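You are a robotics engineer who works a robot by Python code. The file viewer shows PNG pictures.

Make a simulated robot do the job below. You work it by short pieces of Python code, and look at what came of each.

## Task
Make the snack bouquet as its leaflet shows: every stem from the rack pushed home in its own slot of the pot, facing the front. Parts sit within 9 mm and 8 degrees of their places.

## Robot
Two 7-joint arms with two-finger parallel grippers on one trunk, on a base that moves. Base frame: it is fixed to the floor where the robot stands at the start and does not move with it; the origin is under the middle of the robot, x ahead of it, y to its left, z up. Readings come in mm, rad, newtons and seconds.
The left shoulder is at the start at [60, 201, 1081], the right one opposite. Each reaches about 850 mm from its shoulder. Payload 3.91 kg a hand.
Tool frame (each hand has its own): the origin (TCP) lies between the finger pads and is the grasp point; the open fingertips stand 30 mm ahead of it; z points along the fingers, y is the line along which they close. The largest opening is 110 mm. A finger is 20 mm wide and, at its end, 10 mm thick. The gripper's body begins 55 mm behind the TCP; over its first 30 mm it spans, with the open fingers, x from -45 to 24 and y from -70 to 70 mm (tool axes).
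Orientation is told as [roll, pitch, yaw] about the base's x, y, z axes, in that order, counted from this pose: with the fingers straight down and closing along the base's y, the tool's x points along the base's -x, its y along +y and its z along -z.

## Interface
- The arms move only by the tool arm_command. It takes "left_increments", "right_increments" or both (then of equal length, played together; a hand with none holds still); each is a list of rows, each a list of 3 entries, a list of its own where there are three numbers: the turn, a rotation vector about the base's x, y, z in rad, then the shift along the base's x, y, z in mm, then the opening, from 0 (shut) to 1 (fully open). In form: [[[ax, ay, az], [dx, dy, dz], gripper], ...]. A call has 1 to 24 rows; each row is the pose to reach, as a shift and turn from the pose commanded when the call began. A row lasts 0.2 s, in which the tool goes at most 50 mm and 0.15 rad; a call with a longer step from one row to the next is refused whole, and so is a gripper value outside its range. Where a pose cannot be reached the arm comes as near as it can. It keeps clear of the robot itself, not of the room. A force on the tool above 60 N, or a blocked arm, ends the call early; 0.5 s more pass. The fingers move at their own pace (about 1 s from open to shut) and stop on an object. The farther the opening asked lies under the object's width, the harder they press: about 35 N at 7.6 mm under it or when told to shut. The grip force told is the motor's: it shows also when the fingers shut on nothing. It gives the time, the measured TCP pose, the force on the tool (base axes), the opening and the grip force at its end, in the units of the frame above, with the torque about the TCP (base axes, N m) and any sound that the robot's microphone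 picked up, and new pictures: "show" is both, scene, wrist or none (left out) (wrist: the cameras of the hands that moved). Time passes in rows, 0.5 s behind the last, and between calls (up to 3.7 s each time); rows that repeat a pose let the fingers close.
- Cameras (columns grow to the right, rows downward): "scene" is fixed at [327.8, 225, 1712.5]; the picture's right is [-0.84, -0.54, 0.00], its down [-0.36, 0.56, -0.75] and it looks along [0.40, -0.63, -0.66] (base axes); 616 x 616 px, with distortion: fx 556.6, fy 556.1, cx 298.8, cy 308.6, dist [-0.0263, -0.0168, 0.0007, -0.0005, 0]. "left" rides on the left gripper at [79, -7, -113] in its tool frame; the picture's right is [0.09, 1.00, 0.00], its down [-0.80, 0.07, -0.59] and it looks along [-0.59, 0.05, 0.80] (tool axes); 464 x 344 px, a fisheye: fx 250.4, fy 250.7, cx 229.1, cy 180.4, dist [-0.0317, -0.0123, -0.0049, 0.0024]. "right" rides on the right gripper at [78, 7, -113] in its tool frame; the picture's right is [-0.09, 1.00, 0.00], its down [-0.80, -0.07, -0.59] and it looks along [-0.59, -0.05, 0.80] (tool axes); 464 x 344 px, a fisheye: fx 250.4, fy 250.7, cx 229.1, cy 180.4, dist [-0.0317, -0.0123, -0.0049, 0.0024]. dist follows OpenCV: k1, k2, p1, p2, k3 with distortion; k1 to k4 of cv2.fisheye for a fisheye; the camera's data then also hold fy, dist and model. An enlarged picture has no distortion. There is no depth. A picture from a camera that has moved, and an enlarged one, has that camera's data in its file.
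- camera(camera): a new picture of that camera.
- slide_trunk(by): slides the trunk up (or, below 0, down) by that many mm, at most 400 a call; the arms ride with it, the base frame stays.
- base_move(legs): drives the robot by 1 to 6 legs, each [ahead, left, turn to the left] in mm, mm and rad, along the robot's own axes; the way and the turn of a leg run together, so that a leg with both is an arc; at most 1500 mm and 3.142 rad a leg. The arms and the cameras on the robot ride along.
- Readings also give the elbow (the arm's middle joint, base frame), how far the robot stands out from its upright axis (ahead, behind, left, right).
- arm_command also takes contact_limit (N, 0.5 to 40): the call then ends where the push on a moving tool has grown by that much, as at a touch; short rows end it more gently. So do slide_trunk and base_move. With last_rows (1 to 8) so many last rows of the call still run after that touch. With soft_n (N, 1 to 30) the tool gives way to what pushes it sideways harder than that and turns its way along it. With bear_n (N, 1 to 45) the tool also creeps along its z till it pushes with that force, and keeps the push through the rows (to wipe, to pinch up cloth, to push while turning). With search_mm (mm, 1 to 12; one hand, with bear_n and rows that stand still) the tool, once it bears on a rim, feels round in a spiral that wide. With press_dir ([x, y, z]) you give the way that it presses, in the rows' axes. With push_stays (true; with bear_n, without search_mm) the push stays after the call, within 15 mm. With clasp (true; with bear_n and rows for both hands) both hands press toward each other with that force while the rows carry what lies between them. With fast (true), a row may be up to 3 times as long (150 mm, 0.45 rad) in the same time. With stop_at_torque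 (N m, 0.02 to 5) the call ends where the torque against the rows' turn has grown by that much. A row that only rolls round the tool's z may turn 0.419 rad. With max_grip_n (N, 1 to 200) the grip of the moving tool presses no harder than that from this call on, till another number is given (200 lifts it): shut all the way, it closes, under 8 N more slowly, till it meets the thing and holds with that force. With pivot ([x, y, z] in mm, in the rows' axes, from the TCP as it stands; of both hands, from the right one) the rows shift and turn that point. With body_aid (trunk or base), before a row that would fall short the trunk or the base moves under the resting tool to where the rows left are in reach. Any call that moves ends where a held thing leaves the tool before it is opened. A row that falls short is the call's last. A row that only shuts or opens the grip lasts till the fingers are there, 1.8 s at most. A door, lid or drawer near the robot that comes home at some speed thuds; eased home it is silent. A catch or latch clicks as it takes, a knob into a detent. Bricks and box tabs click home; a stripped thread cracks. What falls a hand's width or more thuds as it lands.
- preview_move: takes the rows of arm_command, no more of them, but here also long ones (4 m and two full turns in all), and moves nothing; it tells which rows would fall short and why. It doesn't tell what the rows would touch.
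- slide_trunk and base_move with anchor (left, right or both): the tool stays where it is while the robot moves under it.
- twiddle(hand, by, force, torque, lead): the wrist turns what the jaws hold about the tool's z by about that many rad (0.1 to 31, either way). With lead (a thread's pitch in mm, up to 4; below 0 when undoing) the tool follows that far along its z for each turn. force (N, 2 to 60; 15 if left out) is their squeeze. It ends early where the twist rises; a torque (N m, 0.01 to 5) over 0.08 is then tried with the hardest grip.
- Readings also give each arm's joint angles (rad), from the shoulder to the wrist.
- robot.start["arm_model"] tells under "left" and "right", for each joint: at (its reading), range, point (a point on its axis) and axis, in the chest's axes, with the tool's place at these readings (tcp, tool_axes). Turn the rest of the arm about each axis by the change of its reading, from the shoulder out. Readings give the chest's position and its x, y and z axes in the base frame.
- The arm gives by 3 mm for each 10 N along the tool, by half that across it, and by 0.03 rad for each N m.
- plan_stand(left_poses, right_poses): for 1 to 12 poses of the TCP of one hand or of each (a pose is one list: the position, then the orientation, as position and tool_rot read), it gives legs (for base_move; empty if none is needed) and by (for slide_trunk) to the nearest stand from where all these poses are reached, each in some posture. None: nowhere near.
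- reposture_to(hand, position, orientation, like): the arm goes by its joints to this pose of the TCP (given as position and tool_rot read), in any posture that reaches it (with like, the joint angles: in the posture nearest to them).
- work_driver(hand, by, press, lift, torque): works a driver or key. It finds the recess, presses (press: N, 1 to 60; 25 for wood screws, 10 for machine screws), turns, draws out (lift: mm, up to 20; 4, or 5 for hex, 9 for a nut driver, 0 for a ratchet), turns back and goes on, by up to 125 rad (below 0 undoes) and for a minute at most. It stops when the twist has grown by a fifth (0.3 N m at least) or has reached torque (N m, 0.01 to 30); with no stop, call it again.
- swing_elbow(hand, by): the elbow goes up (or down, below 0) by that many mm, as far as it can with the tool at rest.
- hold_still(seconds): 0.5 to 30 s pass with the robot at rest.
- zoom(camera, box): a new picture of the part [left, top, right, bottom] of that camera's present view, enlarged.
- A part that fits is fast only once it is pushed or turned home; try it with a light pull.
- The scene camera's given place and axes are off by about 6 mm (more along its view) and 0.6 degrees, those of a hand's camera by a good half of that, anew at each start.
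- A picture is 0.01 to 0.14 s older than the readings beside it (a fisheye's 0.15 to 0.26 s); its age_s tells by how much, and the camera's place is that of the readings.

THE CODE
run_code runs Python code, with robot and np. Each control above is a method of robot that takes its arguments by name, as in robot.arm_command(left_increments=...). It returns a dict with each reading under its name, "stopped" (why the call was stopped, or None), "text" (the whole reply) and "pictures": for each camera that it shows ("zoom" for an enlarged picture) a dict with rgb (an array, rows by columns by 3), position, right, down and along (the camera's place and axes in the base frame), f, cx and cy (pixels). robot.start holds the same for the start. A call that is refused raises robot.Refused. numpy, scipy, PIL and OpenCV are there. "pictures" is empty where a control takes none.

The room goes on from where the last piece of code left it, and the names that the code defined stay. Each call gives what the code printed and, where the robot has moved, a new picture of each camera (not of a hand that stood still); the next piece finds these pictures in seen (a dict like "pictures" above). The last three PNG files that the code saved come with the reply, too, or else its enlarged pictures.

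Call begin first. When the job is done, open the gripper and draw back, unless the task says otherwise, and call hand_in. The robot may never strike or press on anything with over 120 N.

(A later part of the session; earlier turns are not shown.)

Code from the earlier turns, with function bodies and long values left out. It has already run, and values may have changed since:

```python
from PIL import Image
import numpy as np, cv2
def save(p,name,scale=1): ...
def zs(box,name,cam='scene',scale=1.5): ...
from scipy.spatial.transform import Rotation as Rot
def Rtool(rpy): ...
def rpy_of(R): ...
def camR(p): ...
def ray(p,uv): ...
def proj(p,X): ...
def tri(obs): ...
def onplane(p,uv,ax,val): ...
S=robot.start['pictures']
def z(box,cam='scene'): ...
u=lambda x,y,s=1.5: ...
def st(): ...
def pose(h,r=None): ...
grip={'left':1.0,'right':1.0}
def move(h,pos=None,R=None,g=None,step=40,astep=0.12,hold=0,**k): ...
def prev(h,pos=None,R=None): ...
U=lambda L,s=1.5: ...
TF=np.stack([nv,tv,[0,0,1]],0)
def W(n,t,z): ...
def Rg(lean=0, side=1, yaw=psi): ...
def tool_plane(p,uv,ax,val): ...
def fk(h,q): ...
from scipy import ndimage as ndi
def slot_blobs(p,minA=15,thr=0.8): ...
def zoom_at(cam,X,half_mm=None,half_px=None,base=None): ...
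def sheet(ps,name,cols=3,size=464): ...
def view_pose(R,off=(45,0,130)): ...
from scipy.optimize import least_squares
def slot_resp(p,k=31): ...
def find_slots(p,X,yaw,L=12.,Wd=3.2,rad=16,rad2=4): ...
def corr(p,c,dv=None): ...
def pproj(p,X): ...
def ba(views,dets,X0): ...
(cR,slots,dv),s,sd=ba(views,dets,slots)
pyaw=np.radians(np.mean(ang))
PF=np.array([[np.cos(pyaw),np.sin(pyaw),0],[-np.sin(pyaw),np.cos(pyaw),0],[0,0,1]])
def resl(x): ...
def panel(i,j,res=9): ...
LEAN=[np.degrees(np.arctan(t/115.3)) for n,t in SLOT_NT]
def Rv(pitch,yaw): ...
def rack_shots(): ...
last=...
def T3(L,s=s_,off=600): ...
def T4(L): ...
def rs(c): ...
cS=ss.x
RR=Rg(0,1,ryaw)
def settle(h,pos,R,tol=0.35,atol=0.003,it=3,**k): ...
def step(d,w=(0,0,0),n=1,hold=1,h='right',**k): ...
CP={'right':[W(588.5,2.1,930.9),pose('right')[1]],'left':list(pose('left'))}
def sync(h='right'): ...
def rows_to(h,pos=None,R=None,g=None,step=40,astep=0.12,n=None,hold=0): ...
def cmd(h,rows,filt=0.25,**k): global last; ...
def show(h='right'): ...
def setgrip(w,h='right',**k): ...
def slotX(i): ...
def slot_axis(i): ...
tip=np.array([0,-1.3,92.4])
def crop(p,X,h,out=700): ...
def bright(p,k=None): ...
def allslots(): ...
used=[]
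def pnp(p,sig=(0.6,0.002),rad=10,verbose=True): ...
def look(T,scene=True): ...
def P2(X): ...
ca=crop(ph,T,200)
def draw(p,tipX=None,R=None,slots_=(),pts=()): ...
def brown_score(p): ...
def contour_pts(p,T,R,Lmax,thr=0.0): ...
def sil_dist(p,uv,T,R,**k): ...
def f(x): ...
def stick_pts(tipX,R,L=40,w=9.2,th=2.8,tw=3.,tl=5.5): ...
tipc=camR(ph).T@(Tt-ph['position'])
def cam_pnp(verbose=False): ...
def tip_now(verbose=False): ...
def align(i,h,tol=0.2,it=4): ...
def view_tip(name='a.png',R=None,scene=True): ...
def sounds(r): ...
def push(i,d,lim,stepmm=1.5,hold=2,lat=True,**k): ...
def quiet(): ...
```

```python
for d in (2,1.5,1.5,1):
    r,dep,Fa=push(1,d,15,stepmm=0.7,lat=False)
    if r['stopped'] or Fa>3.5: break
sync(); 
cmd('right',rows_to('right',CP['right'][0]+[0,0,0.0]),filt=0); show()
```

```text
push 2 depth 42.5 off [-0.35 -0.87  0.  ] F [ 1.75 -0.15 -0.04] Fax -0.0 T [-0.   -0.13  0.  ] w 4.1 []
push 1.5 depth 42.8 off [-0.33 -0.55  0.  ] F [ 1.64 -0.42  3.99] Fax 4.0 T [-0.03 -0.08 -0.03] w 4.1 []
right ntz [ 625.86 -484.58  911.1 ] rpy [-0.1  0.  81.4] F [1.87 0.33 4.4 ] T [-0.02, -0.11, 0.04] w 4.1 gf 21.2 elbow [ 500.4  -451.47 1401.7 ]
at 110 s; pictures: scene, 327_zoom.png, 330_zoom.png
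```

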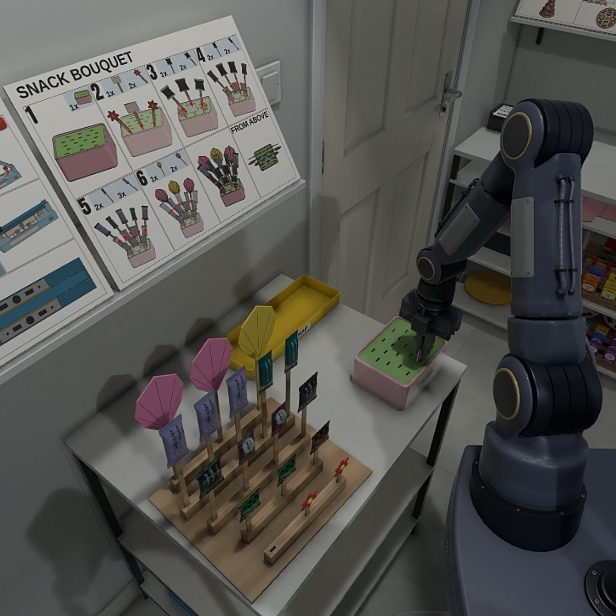

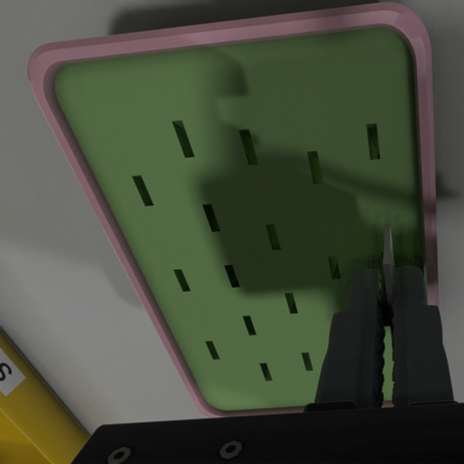

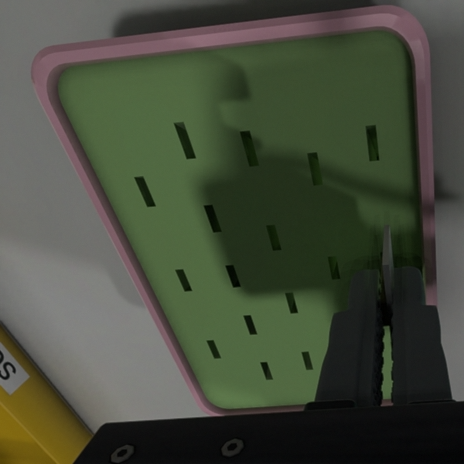

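```python
def cmd(h,rows,filt=None,**k):
    global last
    r=robot.arm_command(**{h+'_increments':rows},**k); last=r; grip[h]=rows[-1][2]
    pm,Rm=pose(h)
    if r['stopped'] or any(a in k for a in('soft_n','bear_n')):
        if r['stopped']: print('STOPPED:',r['stopped'])
        sync(h); return r
    p=CP[h][0]+rows[-1][1]; R=Rot.from_rotvec(rows[-1][0]).as_matrix()@CP[h][1]
    loaded=np.linalg.norm(r[h+'_force'])>3
    if np.linalg.norm(pm-p)>7 and not loaded: print('OFF by',pm-p)
    if filt is None: filt=0.35 if len(rows)>2 and rows[-1]==rows[-3] else 0
    if loaded: filt=0
    CP[h]=[p+filt*(pm-p),Rot.from_rotvec(filt*Rot.from_matrix(Rm@R.T).as_rotvec()).as_matrix()@R]
    for s_ in sounds(r): print('SOUND',s_)
    return r
def go(pos=None,R=None,g=None,step=30,astep=0.1,hold=0,h='right',**k):
    rows=rows_to(h,pos,R,g,step,astep,hold=hold)
    while len(rows)>24:
        r=cmd(h,rows[:20],**k)
        if r['stopped']: raise RuntimeError(r['stopped'])
        rows=rows_to(h,pos,R,g,step,astep,hold=hold)
    r=cmd(h,rows,**k)
    if r['stopped']: raise RuntimeError(r['stopped'])
    return r
def release(i,w,up=45):
    setgrip(w); cmd('right',rows_to('right',hold=1),filt=0)
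    go(CP['right'][0]-CP['right'][1][:,2]*up,step=5,contact_limit=5,hold=2); used.append(i)
release(1,14); show()
pot_after=corr(z([345,300,455,410]),cS)
go([*CP['right'][0][:2],1000]); go(W(589,-167,1000),RR,g=20/110,hold=2); go(W(589,-167,940),RR,hold=3); show()
def hand_zoom(box): return corr(robot.zoom(camera='right',box=box)['pictures']['zoom'],cR)
ph=hand_zoom([185,70,275,160]); sheet([bright(ph),bright(pot_after)],'a.png',cols=2,size=700)
```

```text
right ntz [ 625.35 -485.18  955.8 ] rpy [ 0.1 -0.2 81.3] F [-0.3  -0.05 -0.1 ] T [-0.04, 0.02, -0.01] w 13.9 gf 0.0 elbow [ 471.94 -427.14 1424.4 ]
right ntz [ 589.29 -167.82  939.5 ] rpy [ 0.2  0.1 79.7] F [-0.57 -0.2  -0.5 ] T [-0.01, -0.01, 0.0] w 20.2 gf 0.0 elbow [ 572.4  -367.99 1384.6 ]
at 121 s; pictures: scene, right, a.png
```

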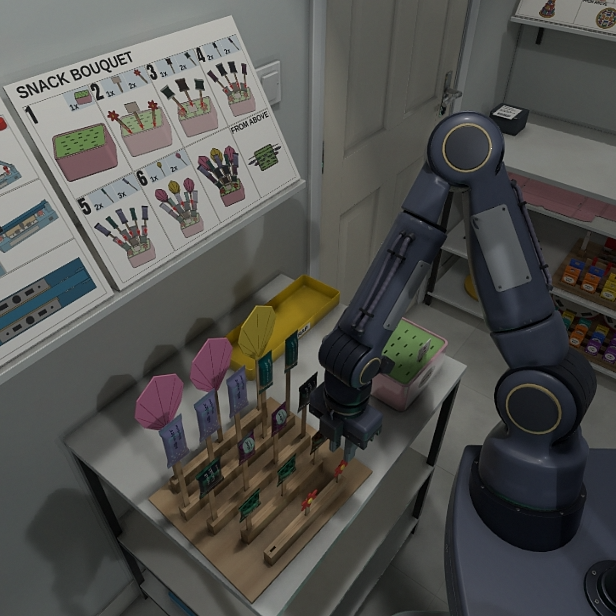

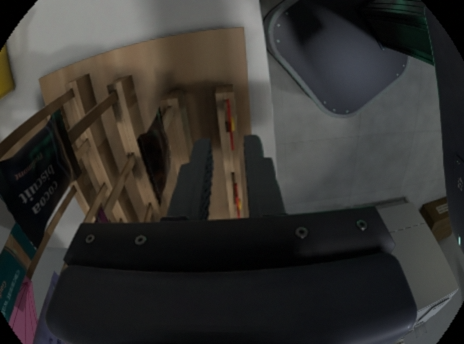

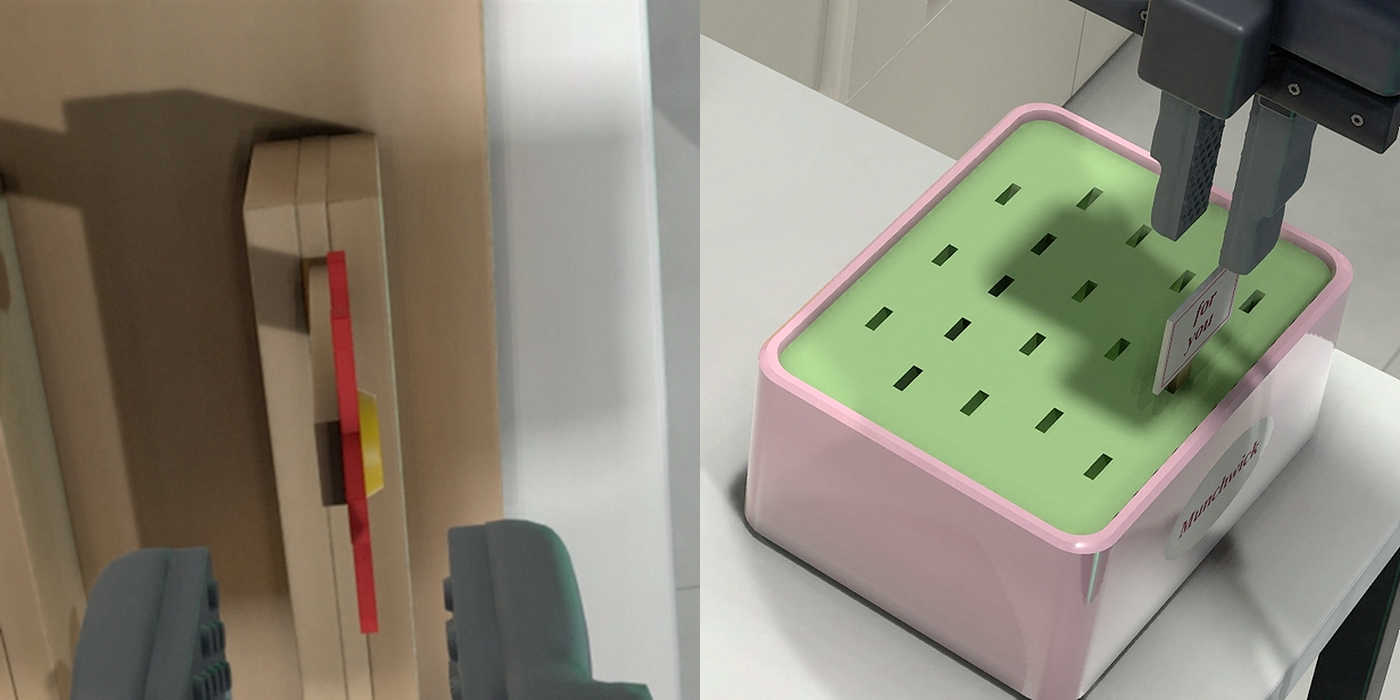

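```python
def ntz(p,L,zz,s=700/464): return onplane(p,U(L,s),2,zz)@TF.T
print('stick top',ntz(ph,[(316,463),(345,463),(330,422),(335,505)],877),'boss',ntz(ph,[(381,445)],873),'rail',ntz(ph,[(245,210),(378,200)],822))
```

```text
stick top [[ 591.46 -169.29  877.  ]
 [ 588.31 -168.99  877.  ]
 [ 589.46 -173.84  877.  ]
 [ 589.9  -164.14  877.  ]] boss [[ 584.33 -168.96  873.  ]] rail [[ 600.5  -181.06  822.  ]
 [ 583.08 -180.67  822.  ]]
at 121 s; pictures: none, as the robot has not moved
```

```python
TIPZ=791.2
def grasp(n,t,gz,F=20,lift=45,R=None):
    global tip
    R=RR if R is None else R
    go(W(n,t,CP['right'][0][2]),R,hold=2,step=5,contact_limit=4); go(W(n,t,gz),R,step=5,contact_limit=3,hold=3); show()
    setgrip(0,max_grip_n=F); cmd('right',rows_to('right',hold=2),filt=0); show(); w=last['right_width']
    go(CP['right'][0]+[0,0,lift],step=4,contact_limit=8,hold=2); show()
    return last['right_width']
def hover(i,tip,zc,h=15,Rin=None):
    R=Rg(LEAN[i],1,pyaw) if Rin is None else Rin; tgt=slotX(i)+slot_axis(i)*h-R@tip
    up=tgt+slot_axis(i)*max(0,(zc-tgt[2]))/slot_axis(i)[2]
    return R,tgt,up
def detect_tip(tip,R=None,name='a.png',win=110):
    """tip (tool frame guess; its z is trusted) -> tip in the camera frame, from the stick's end in the hand picture"""
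    global tipc
    p0,Rc=pose('right'); b,dv=cam_pnp(True); b0=corr(robot.camera(camera='right')['pictures']['right'],cR)
    T=p0+Rc@tip; ph=corr(zoom_at('right',T,half_px=39,base=b0),cR); ca=crop(ph,T,200)
    sc=brown_score(ca); im=np.asarray(ca['rgb']).astype(float)
    m=(sc>0.0)&(sc<0.3)&(im[...,2]<im[...,1]*1.0)
    m[:350-win-30]=0; m[350+win:]=0; m[:,:350-win]=0; m[:,350+win:]=0
    m=ndi.binary_opening(m,np.ones((5,7))); lab,n=ndi.label(m)
    if n==0: raise RuntimeError('no tip')
    m=lab==(np.argmax(np.bincount(lab.ravel())[1:])+1); ys,xs=np.nonzero(m); y0=ys.min()
    sel=(ys>=y0+4)&(ys<y0+12); xc=xs[sel].mean(); wpx=sel.sum()/8
    ytop=np.median([ys[xs==x].min() for x in range(int(xc-wpx/4),int(xc+wpx/4)+1)])-0.5
    def f(x):
        a,b_=stick_pts(p0+Rc@np.array([x[0],x[1],tip[2]]),Rc); q=0.5*(pproj(ca,a)+pproj(ca,b_)); k=np.argmin(q[:,1]); return q[k]-[xc,ytop]
    s=least_squares(f,tip[:2]); tn=np.array([*s.x,tip[2]]); T=p0+Rc@tn
    tipc=camR(ph).T@(T-ph['position']); print('tip tool',tn,'width mm',round(wpx*np.linalg.norm(tipc)/ca['f'],2),'pot',P2(b['position']+camR(b)@tipc))
    return tn
i=0; w=grasp(588,-168,896); tip=np.array([0,-2.0,896-TIPZ])
go(W(588,-168,1020))
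R,tgt,up=hover(i,tip,1020); print(TF@up,TF@tgt)
go(up,R,hold=2); go(tgt,R,step=15,hold=4,contact_limit=4); show()
tip=detect_tip(tip); view_tip()
```

```text
right ntz [ 589.4  -167.29  894.2 ] rpy [ 0.2  0.1 79.7] F [0.42 0.48 0.6 ] T [0.03, -0.01, -0.01] w 20.2 gf 0.0 elbow [ 608.04 -347.29 1355.2 ]
right ntz [ 589.33 -166.9   894.7 ] rpy [ 0.1 -0.1 79.8] F [0.89 0.16 2.8 ] T [0.01, -0.03, -0.05] w 6.2 gf 21.4 elbow [ 607.48 -346.38 1357.1 ]
right ntz [ 587.72 -166.98  939.5 ] rpy [ 0.1 -0.1 79.7] F [ 0.42 -0.64  0.2 ] T [-0.01, -0.01, 0.0] w 6.2 gf 20.9 elbow [ 573.13 -364.11 1386.8 ]
[ 621.76 -366.59 1020.  ] [ 622.26 -387.75  970.24]
right ntz [ 621.63 -388.66  967.4 ] rpy [-0.2 22.9 81.2] F [0.  0.  0.4] T [-0.01, -0.02, 0.03] w 6.2 gf 21.4 elbow [ 492.65 -412.11 1421.8 ]
pnp inl 16 / 17 med 0.06 dv [-0.31 -0.84  0.21] [-0.1   0.04 -0.12]
tip tool [ -5.83  -4.82 104.8 ] width mm 2.61 pot [-44.08  58.24   8.83]
pnp inl 16 / 17 med 0.07 dv [-0.32 -0.85  0.21] [-0.1   0.04 -0.12]
at 136 s; pictures: scene, right, a.png
```

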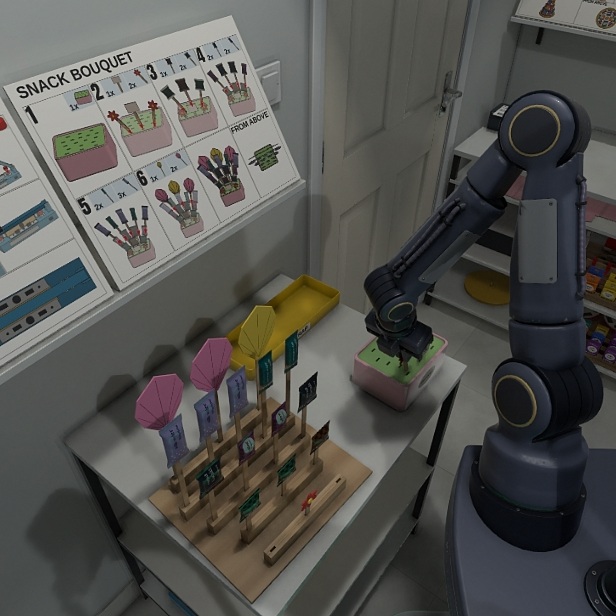

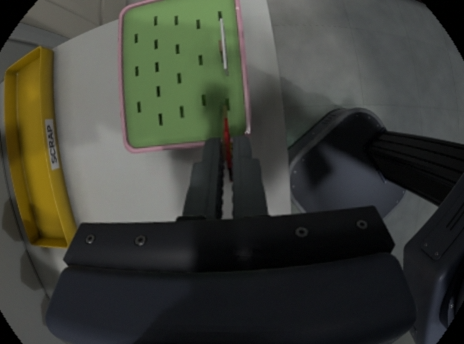

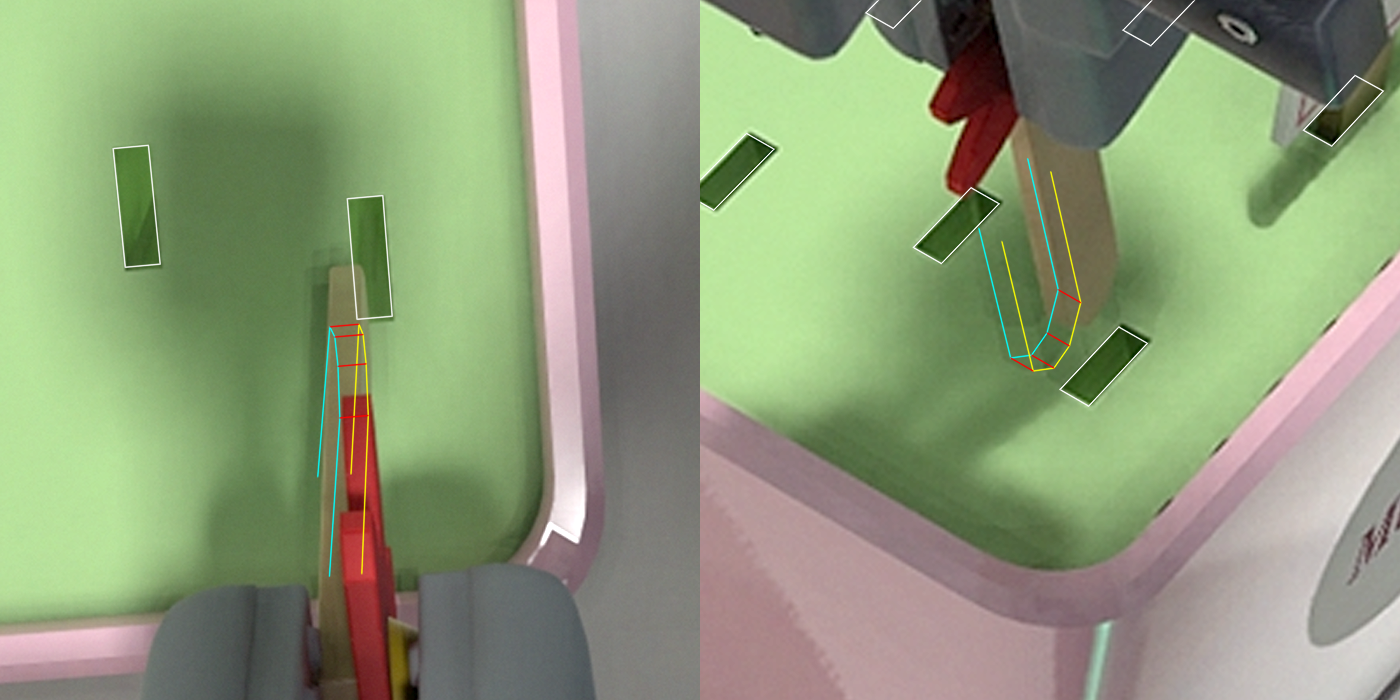

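```python
def detect_tip(tip,win=110,thr=-0.065,manual=None):
    global tipc,ca
    p0,Rc=pose('right'); b,dv=cam_pnp(True); b0=corr(robot.camera(camera='right')['pictures']['right'],cR)
    T=p0+Rc@tip; ph=corr(zoom_at('right',T,half_px=39,base=b0),cR); ca=crop(ph,T,200)
    if manual is None:
        sc=brown_score(ca); im=cv2.GaussianBlur(np.asarray(ca['rgb']).astype(np.float32),(0,0),1.0)
        m=(sc>thr)&(sc<0.3)&(im[...,2]<im[...,1]*0.92)
        m[:350-win-30]=0; m[350+win:]=0; m[:,:350-win]=0; m[:,350+win:]=0
        m=ndi.binary_opening(m,np.ones((5,7))); lab,n=ndi.label(m)
        if n==0: raise RuntimeError('no tip')
        m=lab==(np.argmax(np.bincount(lab.ravel())[1:])+1); ys,xs=np.nonzero(m); y0=ys.min()
        sel=(ys>=y0+4)&(ys<y0+12); xc=xs[sel].mean(); wpx=sel.sum()/8
        ytop=np.median([ys[xs==x].min() for x in range(int(xc-wpx/4),int(xc+wpx/4)+1)])-0.5
    else: xc,ytop=manual; wpx=0
    def f(x):
        a,b_=stick_pts(p0+Rc@np.array([x[0],x[1],tip[2]]),Rc); q=0.5*(pproj(ca,a)+pproj(ca,b_)); k=np.argmin(q[:,1]); return q[k]-[xc,ytop]
    s=least_squares(f,tip[:2]); tn=np.array([*s.x,tip[2]]); T=p0+Rc@tn
    tipc=camR(ph).T@(T-ph['position']); print('tip tool',tn,'width mm',round(wpx*np.linalg.norm(tipc)/ca['f'],2),'pot',P2(b['position']+camR(b)@tipc))
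    return tn
def stem_R(tip,gp):
    d=tip-gp; d=d/np.linalg.norm(d); zt=np.array([0,0,1.]); ax=np.cross(zt,d); a=np.arcsin(np.linalg.norm(ax))
    return Rot.from_rotvec(ax/max(np.linalg.norm(ax),1e-9)*a).as_matrix()   # stem axes in the tool frame
tip=detect_tip(np.array([0,-4,896-TIPZ-1.3]))
gp=np.array([0,-2.0,22]); Rs=stem_R(tip,gp); print(np.degrees(Rot.from_matrix(Rs).as_rotvec()))
view_tip(R=CP['right'][1]@Rs)
```

```text
pnp inl 16 / 17 med 0.07 dv [-0.31 -0.85  0.21] [-0.1   0.04 -0.12]
tip tool [  0.25  -4.03 103.5 ] width mm 3.26 pot [-44.91  53.16  12.4 ]
[1.42 0.18 0.  ]
pnp inl 16 / 17 med 0.06 dv [-0.31 -0.83  0.2 ] [-0.11  0.04 -0.12]
at 136 s; pictures: a.png
```

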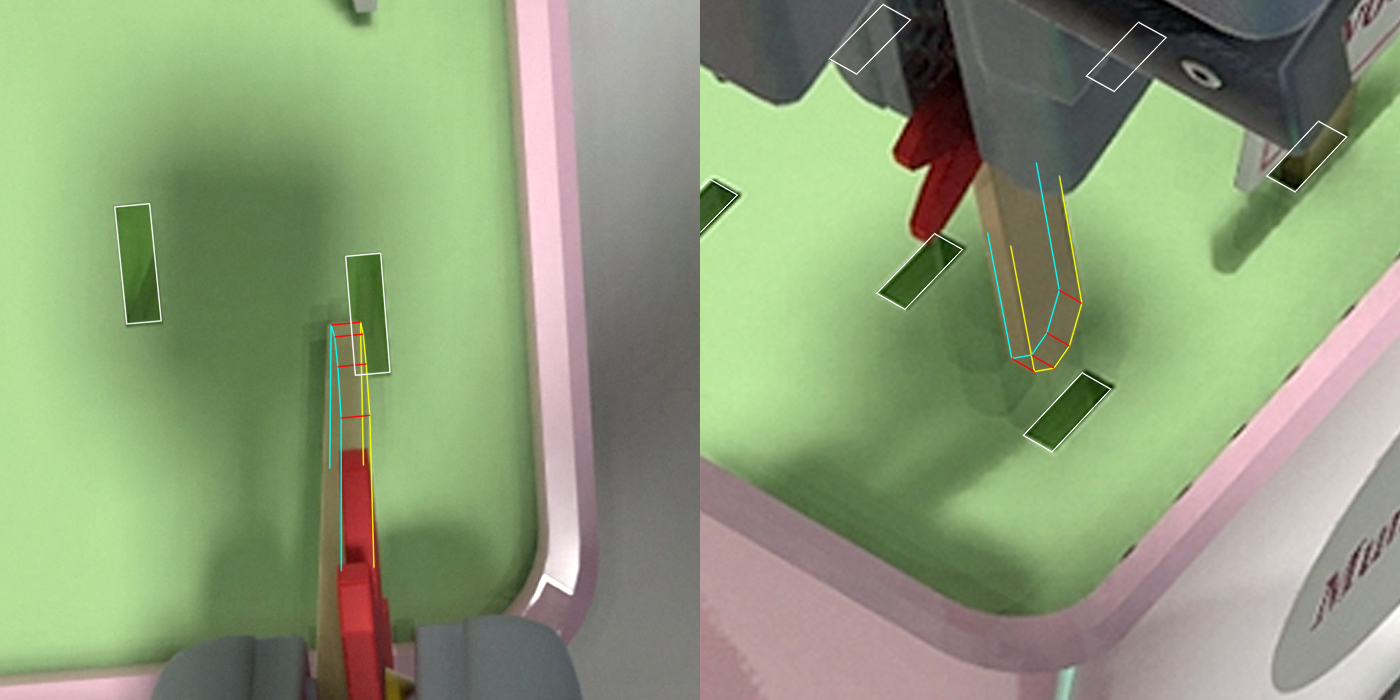

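```python
p0,Rc=pose('right')
pf=hand_zoom([190,100,270,180]); save({'rgb':bright(pf)},'a.png',2)
print(tool_plane(ca,[(331,324),(362,324)],2,103.5))
T=tip_now(); ph,psn,dv=look(T,False); c2=crop(corr(zoom_at('right',T,half_px=39,base=corr(robot.camera(camera='right')['pictures']['right'],cR)),cR),p0+Rc@tip,200)
print('finger inner edges',tool_plane(c2,[(303,640),(417,630)],0,8),'stick back edge',tool_plane(c2,[(328,400),(322,530),(316,690)],0,4.6))
```

```text
[[  2.73  -5.58 103.5 ]
 [  2.47  -2.58 103.5 ]]
pnp inl 16 / 17 med 0.07 dv [-0.31 -0.78  0.2 ] [-0.12  0.04 -0.12]
finger inner edges [[ 8.   -4.91 25.76]
 [ 8.    2.97 25.94]] stick back edge [[ 4.6  -5.05 79.21]
 [ 4.6  -4.74 51.54]
 [ 4.6  -4.34 24.8 ]]
at 136 s; pictures: a.png
```

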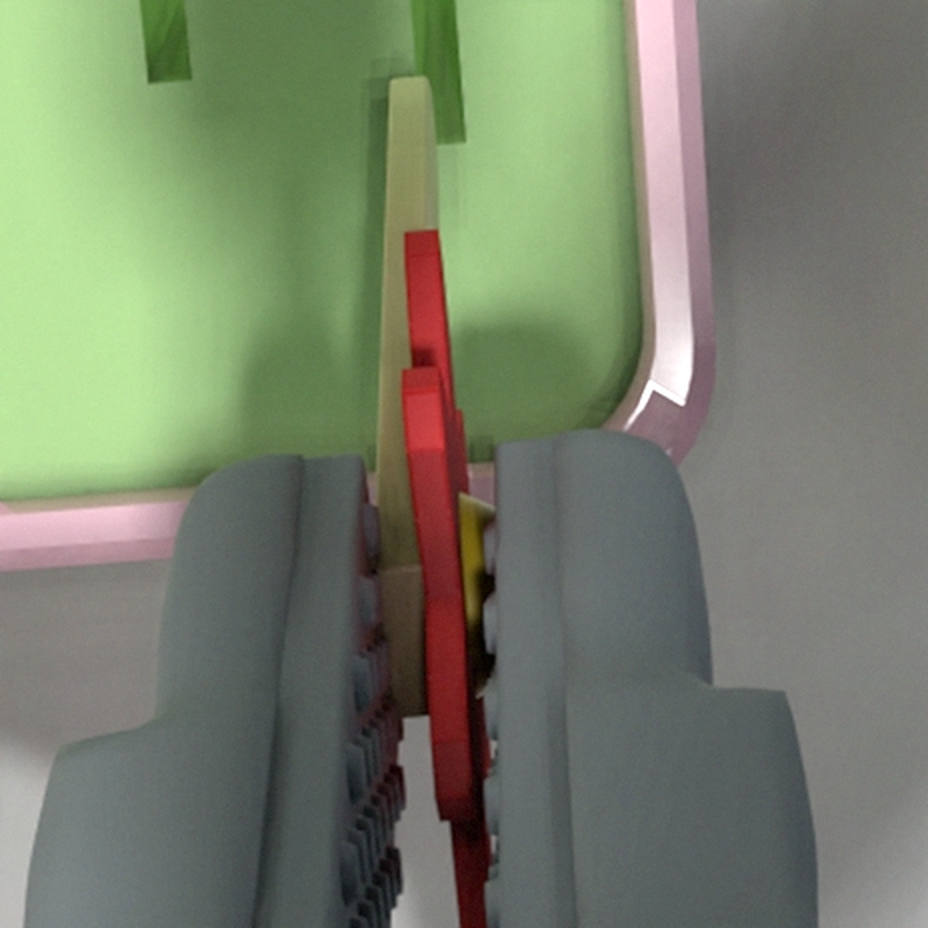

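```python
def orient(i,tip,gp):
    Rs=stem_R(tip,gp); print('stem tilt in hand',np.degrees(Rot.from_matrix(Rs).as_rotvec()))
    R=Rg(LEAN[i],1,pyaw)@Rs.T; T=CP['right'][0]+CP['right'][1]@tip
    go(T-R@tip,R,astep=0.03,step=5,hold=3,filt=0); return Rs
def push(i,d,lim,stepmm=1.5,hold=2,lat=True,**k):
    ax=slot_axis(i); e=np.zeros(3)
    if lat:
        e=slotX(i)-tip_now(); e=e-ax*(e@ax); e=0.7*e*min(1,1.5/max(np.linalg.norm(e),1e-6))
    F=np.array(last.get('right_mean force',[0,0,0])); Fl=F-ax*(F@ax)
    if np.linalg.norm(Fl)>1.3: e=0.3*e+0.3*Fl*min(1,4/np.linalg.norm(Fl))
    r=cmd('right',rows_to('right',CP['right'][0]-ax*d+e,step=max(stepmm,(abs(d)+2)/(23-hold)),hold=hold),filt=0,contact_limit=lim,**k)
    F=np.array(r.get('right_mean force',r['right_force'])); Tn=tip_now(); dep=float(-(Tn-slotX(i))@ax)
    print('push',round(d,1),'depth',round(dep,1),'off',PF@(Tn-slotX(i)+dep*ax),'Flat',PF@(F-ax*(F@ax)),'Fax',round(float(F@ax),1),'w',r['right_width'])
    return r,dep,float(F@ax)
def insert(i):
    align(i,3.0)
    r,dep,Fa=push(i,9,3,stepmm=0.8,lat=False)
    if r['stopped'] or dep<3.5 or Fa>2: raise RuntimeError('not in')
    while dep<39:
        r,dep,Fa=push(i,min(12,40.5-dep),6)
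        if r['stopped'] or Fa>4: break
    if dep<39: raise RuntimeError('stuck')
    for k in range(6):
        if Fa>5: break
        r,dep,Fa=push(i,1.8,10,stepmm=0.7,lat=False)
    return dep,Fa
Rs=orient(0,tip,np.array([0,-3.0,24])); print(insert(0)); view_tip()
```

```text
stem tilt in hand [0.74 0.18 0.  ]
align 3 left over [ 1.52 -0.04  0.81]
push 9 depth 6.0 off [-0.72  0.31 -0.13] Flat [ 0.61 -0.37  0.16] Fax -0.4 w 6.2
push 12 depth 18.1 off [-0.69  0.84 -0.36] Flat [ 0.37  0.28 -0.12] Fax -0.2 w 6.2
push 12 depth 29.9 off [-0.32 -0.11  0.05] Flat [ 0.57  0.05 -0.02] Fax 0.1 w 6.2
push 10.6 depth 40.9 off [-0.51  0.08 -0.04] Flat [ 0.26  0.17 -0.07] Fax 0.2 w 6.2
push 1.8 depth 42.4 off [-0.35 -0.1   0.04] Flat [-0.17  0.21 -0.09] Fax -0.1 w 6.2
push 1.8 depth 44.0 off [ 0.17 -0.12  0.05] Flat [-0.25  0.08 -0.03] Fax 0.3 w 6.2
push 1.8 depth 46.2 off [ 0.04 -0.1   0.04] Flat [-0.09 -0.26  0.11] Fax -0.3 w 6.2
push 1.8 depth 48.7 off [ 0.01 -0.04  0.02] Flat [ 0.04  0.1  -0.04] Fax -0.1 w 6.2
push 1.8 depth 50.0 off [-0.38  0.05 -0.02] Flat [-0.11 -0.11  0.05] Fax -0.0 w 6.2
push 1.8 depth 52.1 off [-0.39  0.15 -0.06] Flat [-0.03  0.51 -0.22] Fax 0.2 w 6.2
(52.147225061166786, 0.22653705595423246)
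pnp inl 15 / 16 med 0.05 dv [-2.32 -0.6   0.33] [-0.07  0.01 -0.01]
at 158 s; pictures: scene, right, a.png
```

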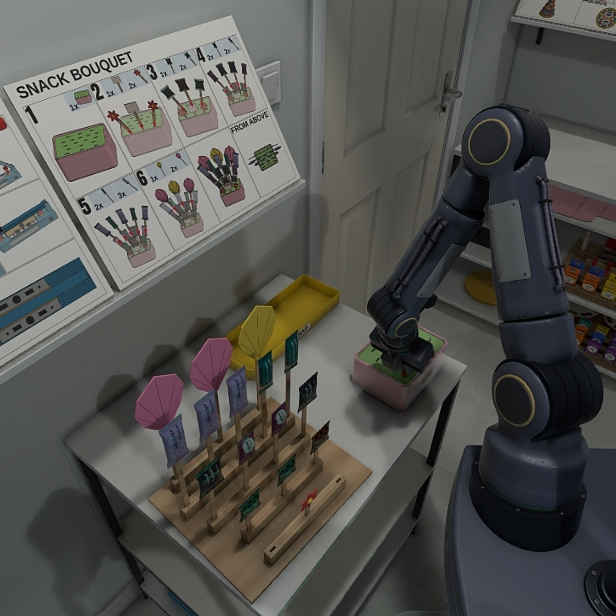

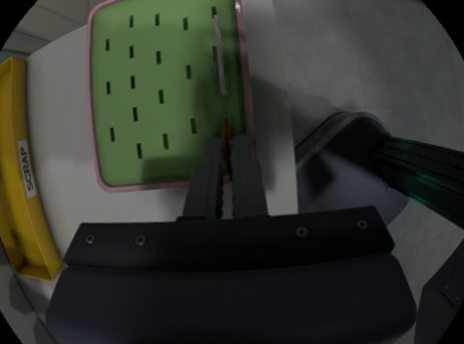

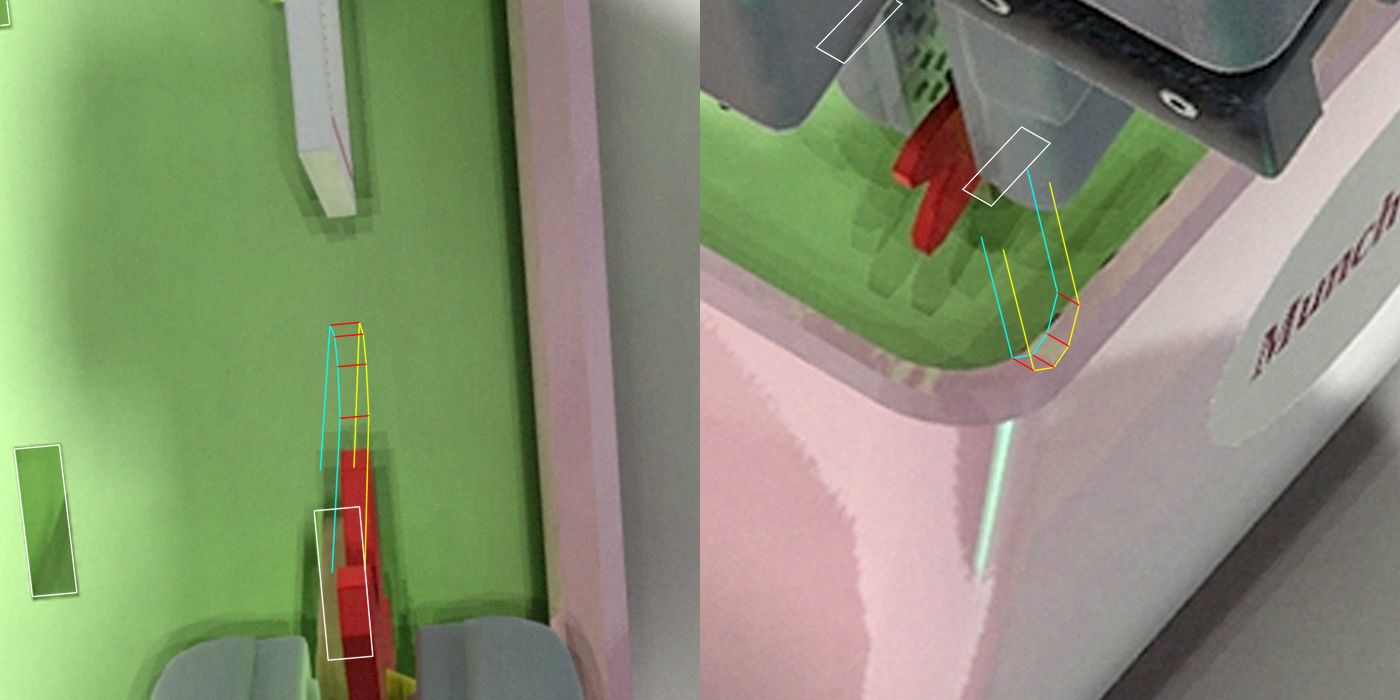

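```python
DEPTH=[115.3/np.cos(np.radians(a))-72.5 for a in LEAN]
def seat(i,dep,Fa):
    for k in range(6):
        if Fa>5: break
        r,dep,Fa=push(i,1.8,10,stepmm=0.7,lat=False)
    print('seated',round(dep,1),'expected',round(DEPTH[i],1),'F',round(Fa,1))
    if Fa<=5 or abs(dep-DEPTH[i])>2.5: raise RuntimeError('depth')
    return dep,Fa
seat(0,52,0); release(0,15); show()
def align(i,h,tol=0.25,it=8):
    tg=slotX(i)+slot_axis(i)*h; hist=[]
    for k in range(it+1):
        e=tg-tip_now(); ep=PF@e; hist.append(np.round(ep,1).tolist())
        if abs(ep[0])<tol and np.linalg.norm(ep[1:])<1.0: break
        if k==it: break
        gain=0.9 if np.linalg.norm(e)>3 else 0.55
        cmd('right',rows_to('right',CP['right'][0]+gain*e,step=3,hold=4),filt=0)
    print('align',hist); return ep
def insert(i):
    ep=align(i,3.0)
    if abs(ep[0])>0.6: raise RuntimeError('align')
    r,dep,Fa=push(i,9,3,stepmm=0.8,lat=False)
    if r['stopped'] or dep<3.5 or Fa>2: raise RuntimeError('not in')
    D=DEPTH[i]
    while dep<D-4:
        r,dep,Fa=push(i,min(13,D-2-dep),6)
        if r['stopped'] or Fa>4: break
    if dep<D-4: raise RuntimeError('stuck')
    return seat(i,dep,Fa)
go([*CP['right'][0][:2],1020]); go(W(587,-83,1020),RR,g=20/110,hold=2); go(W(587,-83,940),RR,hold=3); show()
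ph=hand_zoom([185,70,275,160]); sheet([bright(ph),bright(corr(z([345,300,455,410]),cS))],'a.png',cols=2,size=700)
```

```text
push 1.8 depth 52.2 off [ 0.19  0.28 -0.12] Flat [ 0.05 -0.39  0.16] Fax 4.5 w 6.2
push 1.8 depth 52.2 off [ 0.22  0.46 -0.19] Flat [-0.17  0.02 -0.01] Fax 7.9 w 6.2
seated 52.2 expected 52.8 F 7.9
right ntz [ 621.51 -396.6   945.9 ] rpy [ 0.7 22.7 81.4] F [0.18 0.13 0.3 ] T [0.05, -0.01, -0.01] w 14.9 gf 0.1 elbow [ 510.6  -419.51 1410.6 ]
right ntz [587.2  -81.67 940.7 ] rpy [ 0.   0.1 79.5] F [-0.06 -0.21  0.1 ] T [-0.01, 0.02, 0.01] w 20.3 gf 0.1 elbow [ 611.36 -311.98 1357.8 ]
at 172 s; pictures: scene, right, a.png
```

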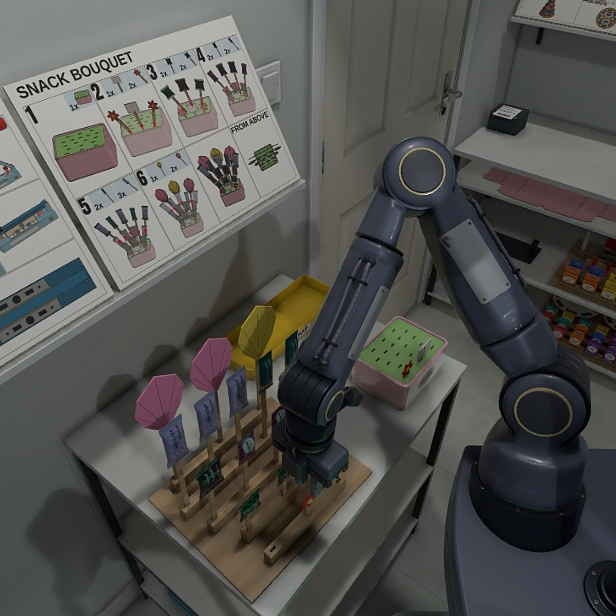

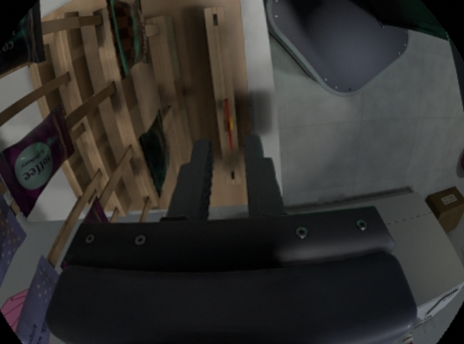

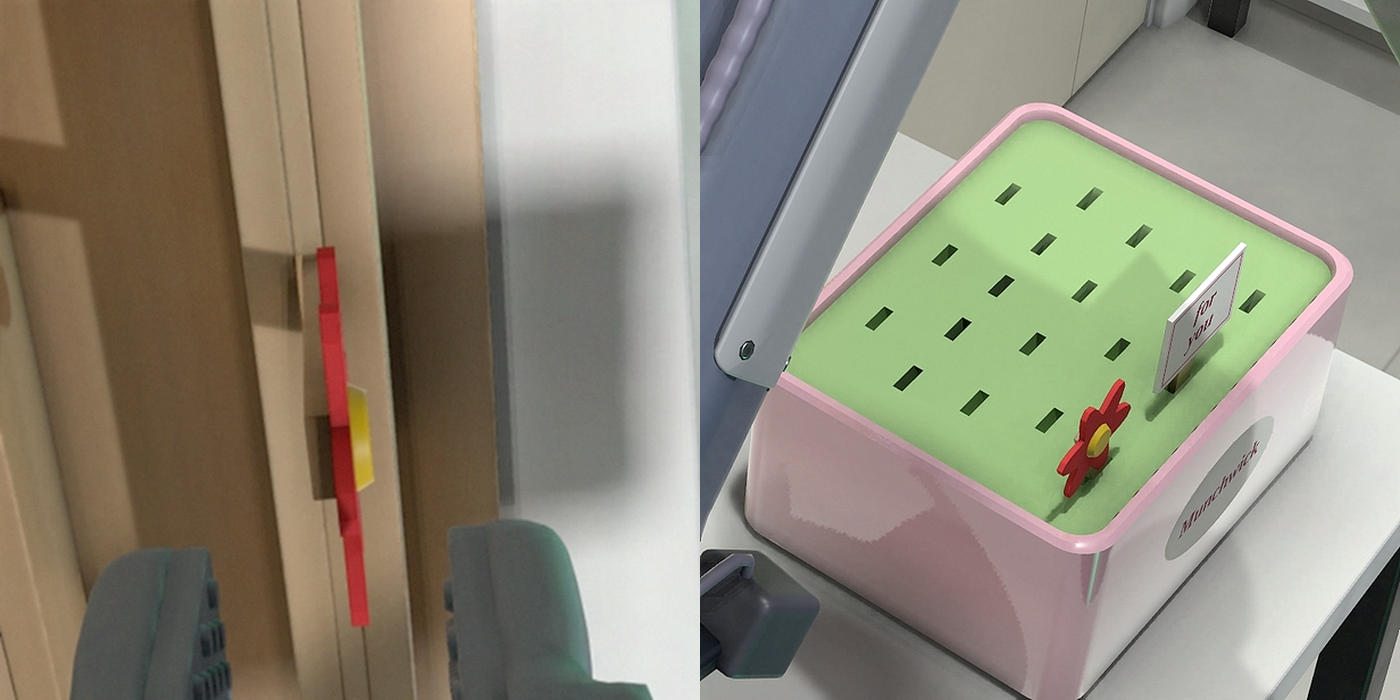

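```python
print('stick top',ntz(ph,[(309,457),(337,457),(321,416),(326,499)],877),'boss',ntz(ph,[(371,440)],873))
i=2; w=grasp(587.3,-83.3,896); tip=np.array([0,-3.5,896-TIPZ-0.5])
go(W(587.3,-83.3,1040))
R,tgt,up=hover(i,tip,1040); print(TF@up,TF@tgt)
go(up,R,hold=2); go(tgt,R,step=15,hold=4,contact_limit=4); show()
tip=detect_tip(tip); view_tip()
```

```text
stick top [[592.18 -82.18 877.  ]
 [589.12 -81.87 877.  ]
 [590.34 -86.75 877.  ]
 [590.87 -77.02 877.  ]] boss [[585.36 -81.74 873.  ]]
right ntz [586.92 -84.67 896.  ] rpy [-0.1  0.1 79.5] F [-0.66  0.29 -0.8 ] T [0.01, 0.01, -0.02] w 20.3 gf 0.1 elbow [ 627.62 -292.46 1334.4 ]
right ntz [588.02 -84.58 896.7 ] rpy [-0.2  0.3 79.7] F [1.13 0.5  1.6 ] T [0.02, -0.09, -0.03] w 5.9 gf 21.7 elbow [ 629.06 -290.27 1336.3 ]
right ntz [588.4  -85.02 940.1 ] rpy [-0.1  0.3 79.7] F [ 0.7  -0.49 -0.3 ] T [-0.02, 0.01, -0.02] w 5.9 gf 21.1 elbow [ 606.31 -312.67 1358.1 ]
[ 626.  -609.3 1040. ] [ 625.29 -579.43  969.78]
right ntz [ 624.83 -580.11  971.1 ] rpy [  0.1 -22.9  81.4] F [ 0.   0.  -0.2] T [0.0, 0.01, 0.03] w 5.9 gf 21.5 elbow [ 506.34 -477.12 1382.7 ]
pnp inl 13 / 15 med 0.09 dv [-1.43  0.08  0.52] [0.04 0.   0.12]
tip tool [ -3.23  -4.77 104.3 ] width mm 3.04 pot [-47.47 -52.82  16.9 ]
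pnp inl 13 / 15 med 0.09 dv [-1.43  0.08  0.53] [0.03 0.   0.12]
at 191 s; pictures: scene, right, a.png
```

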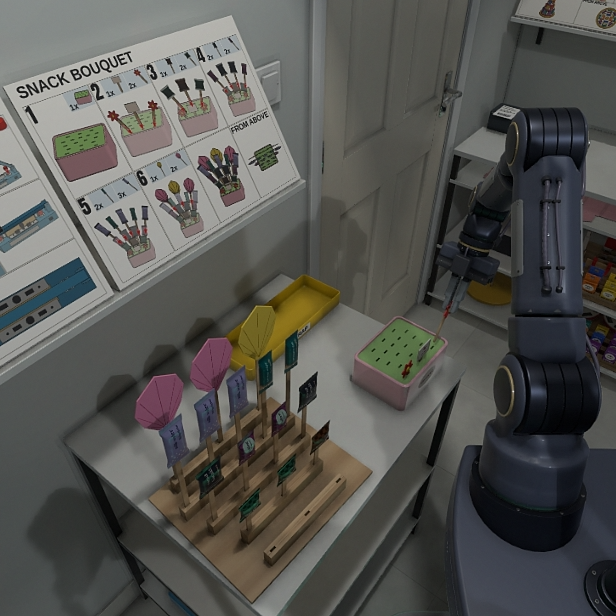

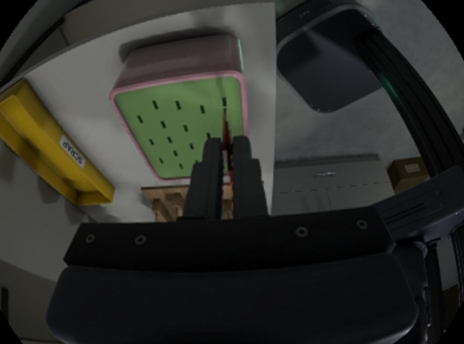

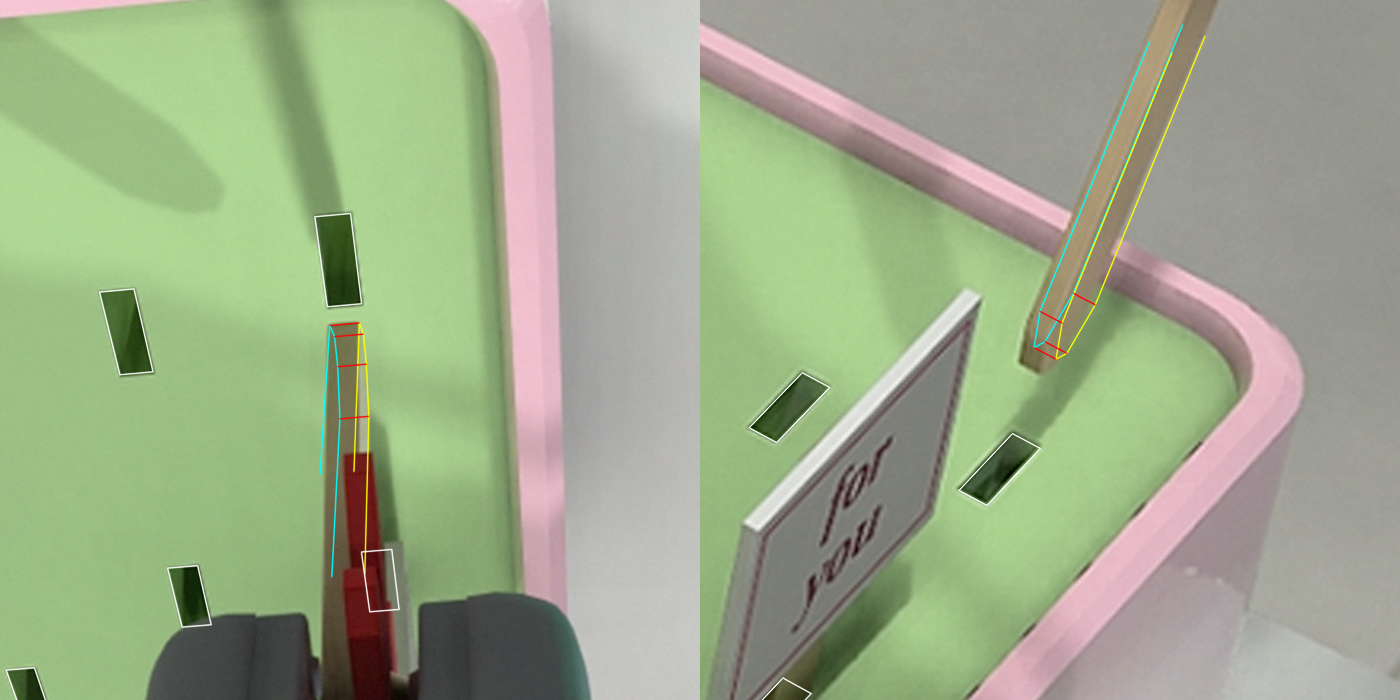

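```python
tip=detect_tip(tip+[0,0,2]); Rs=orient(2,tip,np.array([tip[0],-3.0,24])); insert(2); release(2,15); show()
sheet([bright(corr(z([345,300,455,410]),cS))],'a.png',cols=1,size=700)
```

```text
pnp inl 13 / 15 med 0.09 dv [-1.42  0.07  0.54] [0.04 0.01 0.12]
tip tool [ -4.05  -4.91 106.3 ] width mm 3.05 pot [-47.34 -51.29  15.39]
stem tilt in hand [1.33 0.   0.  ]
align [[0.5, 1.3, -12.2], [0.4, -0.3, -0.3], [-0.4, -0.1, 0.3], [-0.3, -0.0, 0.3], [-0.3, 0.0, 0.2], [-0.4, -0.1, 0.3], [-0.3, 0.0, 0.2], [-0.3, -0.0, 0.3], [0.3, 0.2, -0.1]]
push 9 depth 5.5 off [-0.4   0.35  0.15] Flat [ 0.23 -0.27 -0.12] Fax -0.2 w 5.9
push 13 depth 19.4 off [-0.35 -0.52 -0.22] Flat [ 0.01 -0.03 -0.01] Fax 0.3 w 5.9
push 13 depth 32.6 off [-0.33 -0.31 -0.13] Flat [0.23 0.01 0.  ] Fax 0.6 w 5.9
push 13 depth 43.6 off [0.5  0.4  0.17] Flat [-1.32 -0.21 -0.09] Fax 0.8 w 5.9
push 7.2 depth 52.9 off [0.39 0.74 0.31] Flat [ 0.38 -0.27 -0.12] Fax 0.0 w 5.9
push 1.8 depth 53.0 off [0.4  0.46 0.2 ] Flat [0.32 0.97 0.41] Fax 7.0 w 5.9
seated 53.0 expected 52.8 F 7.0
right ntz [ 626.78 -573.88  948.6 ] rpy [  1.4 -23.5  81.4] F [-0.08 -0.72  0.5 ] T [0.01, 0.0, 0.0] w 15.0 gf 0.1 elbow [ 511.56 -484.23 1371.8 ]
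at 219 s; pictures: scene, right, a.png
```

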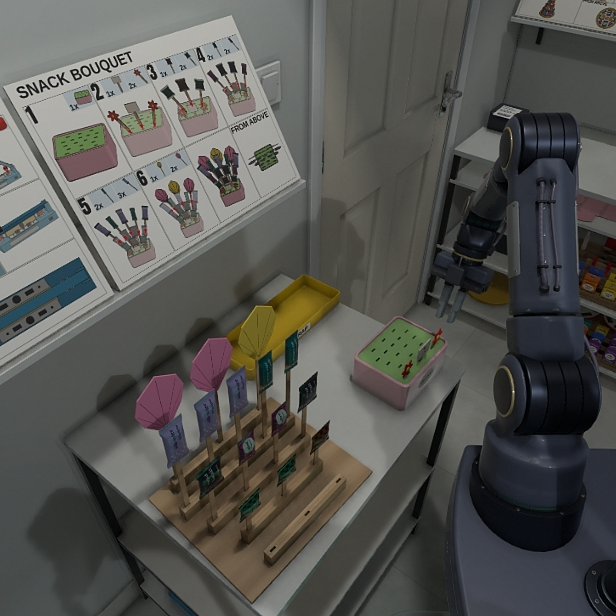

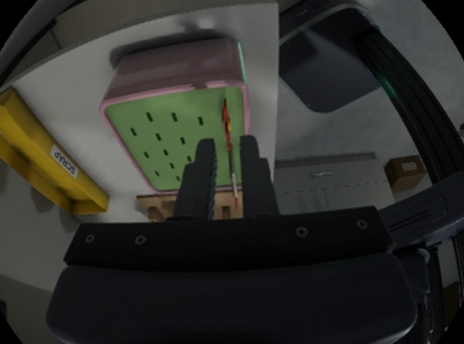

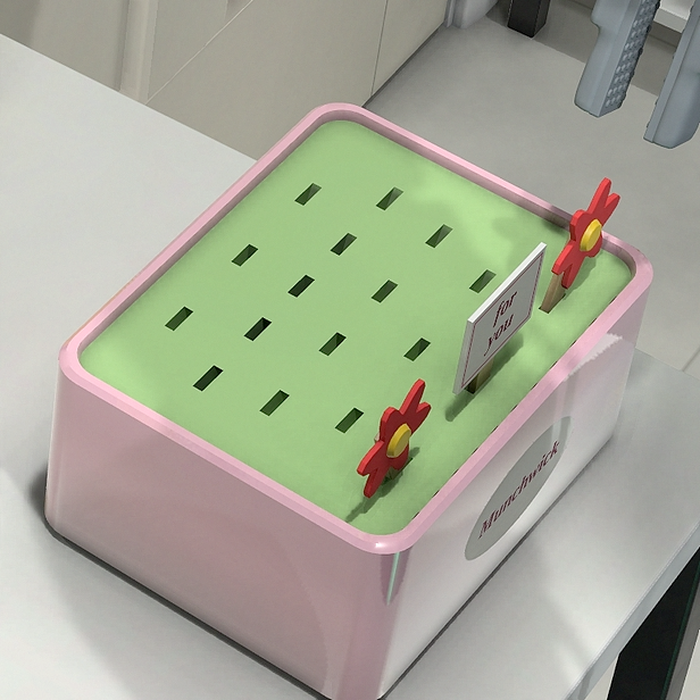

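```python
go(CP['right'][0]+slot_axis(2)*60); go(W(637,-330,1040),RR,g=28/110); go(W(637,2,1040),RR,hold=2); go(W(637,2,975),RR,step=10,hold=3,contact_limit=3); show()
p0,Rc=pose('right')
ph=hand_zoom([110,50,290,230]); pr_=hand_zoom([320,170,420,270]); pl_=hand_zoom([35,185,135,285])
psn=corr(zoom_at('scene',p0+[0,0,50],half_px=56,base=corr(S['scene'],cS)),cS)
sheet([bright(ph),bright(psn)],'a.png',cols=2,size=800); sheet([bright(pl_,4),bright(pr_,4)],'b.png',cols=2,size=600)
```

```text
right ntz [637.61   2.76 972.7 ] rpy [ 0.1  0.  79.4] F [ 0.12 -0.08 -0.2 ] T [-0.02, 0.03, 0.02] w 27.9 gf 0.1 elbow [ 608.83 -257.29 1352.9 ]
at 229 s; pictures: scene, right, a.png, b.png
```

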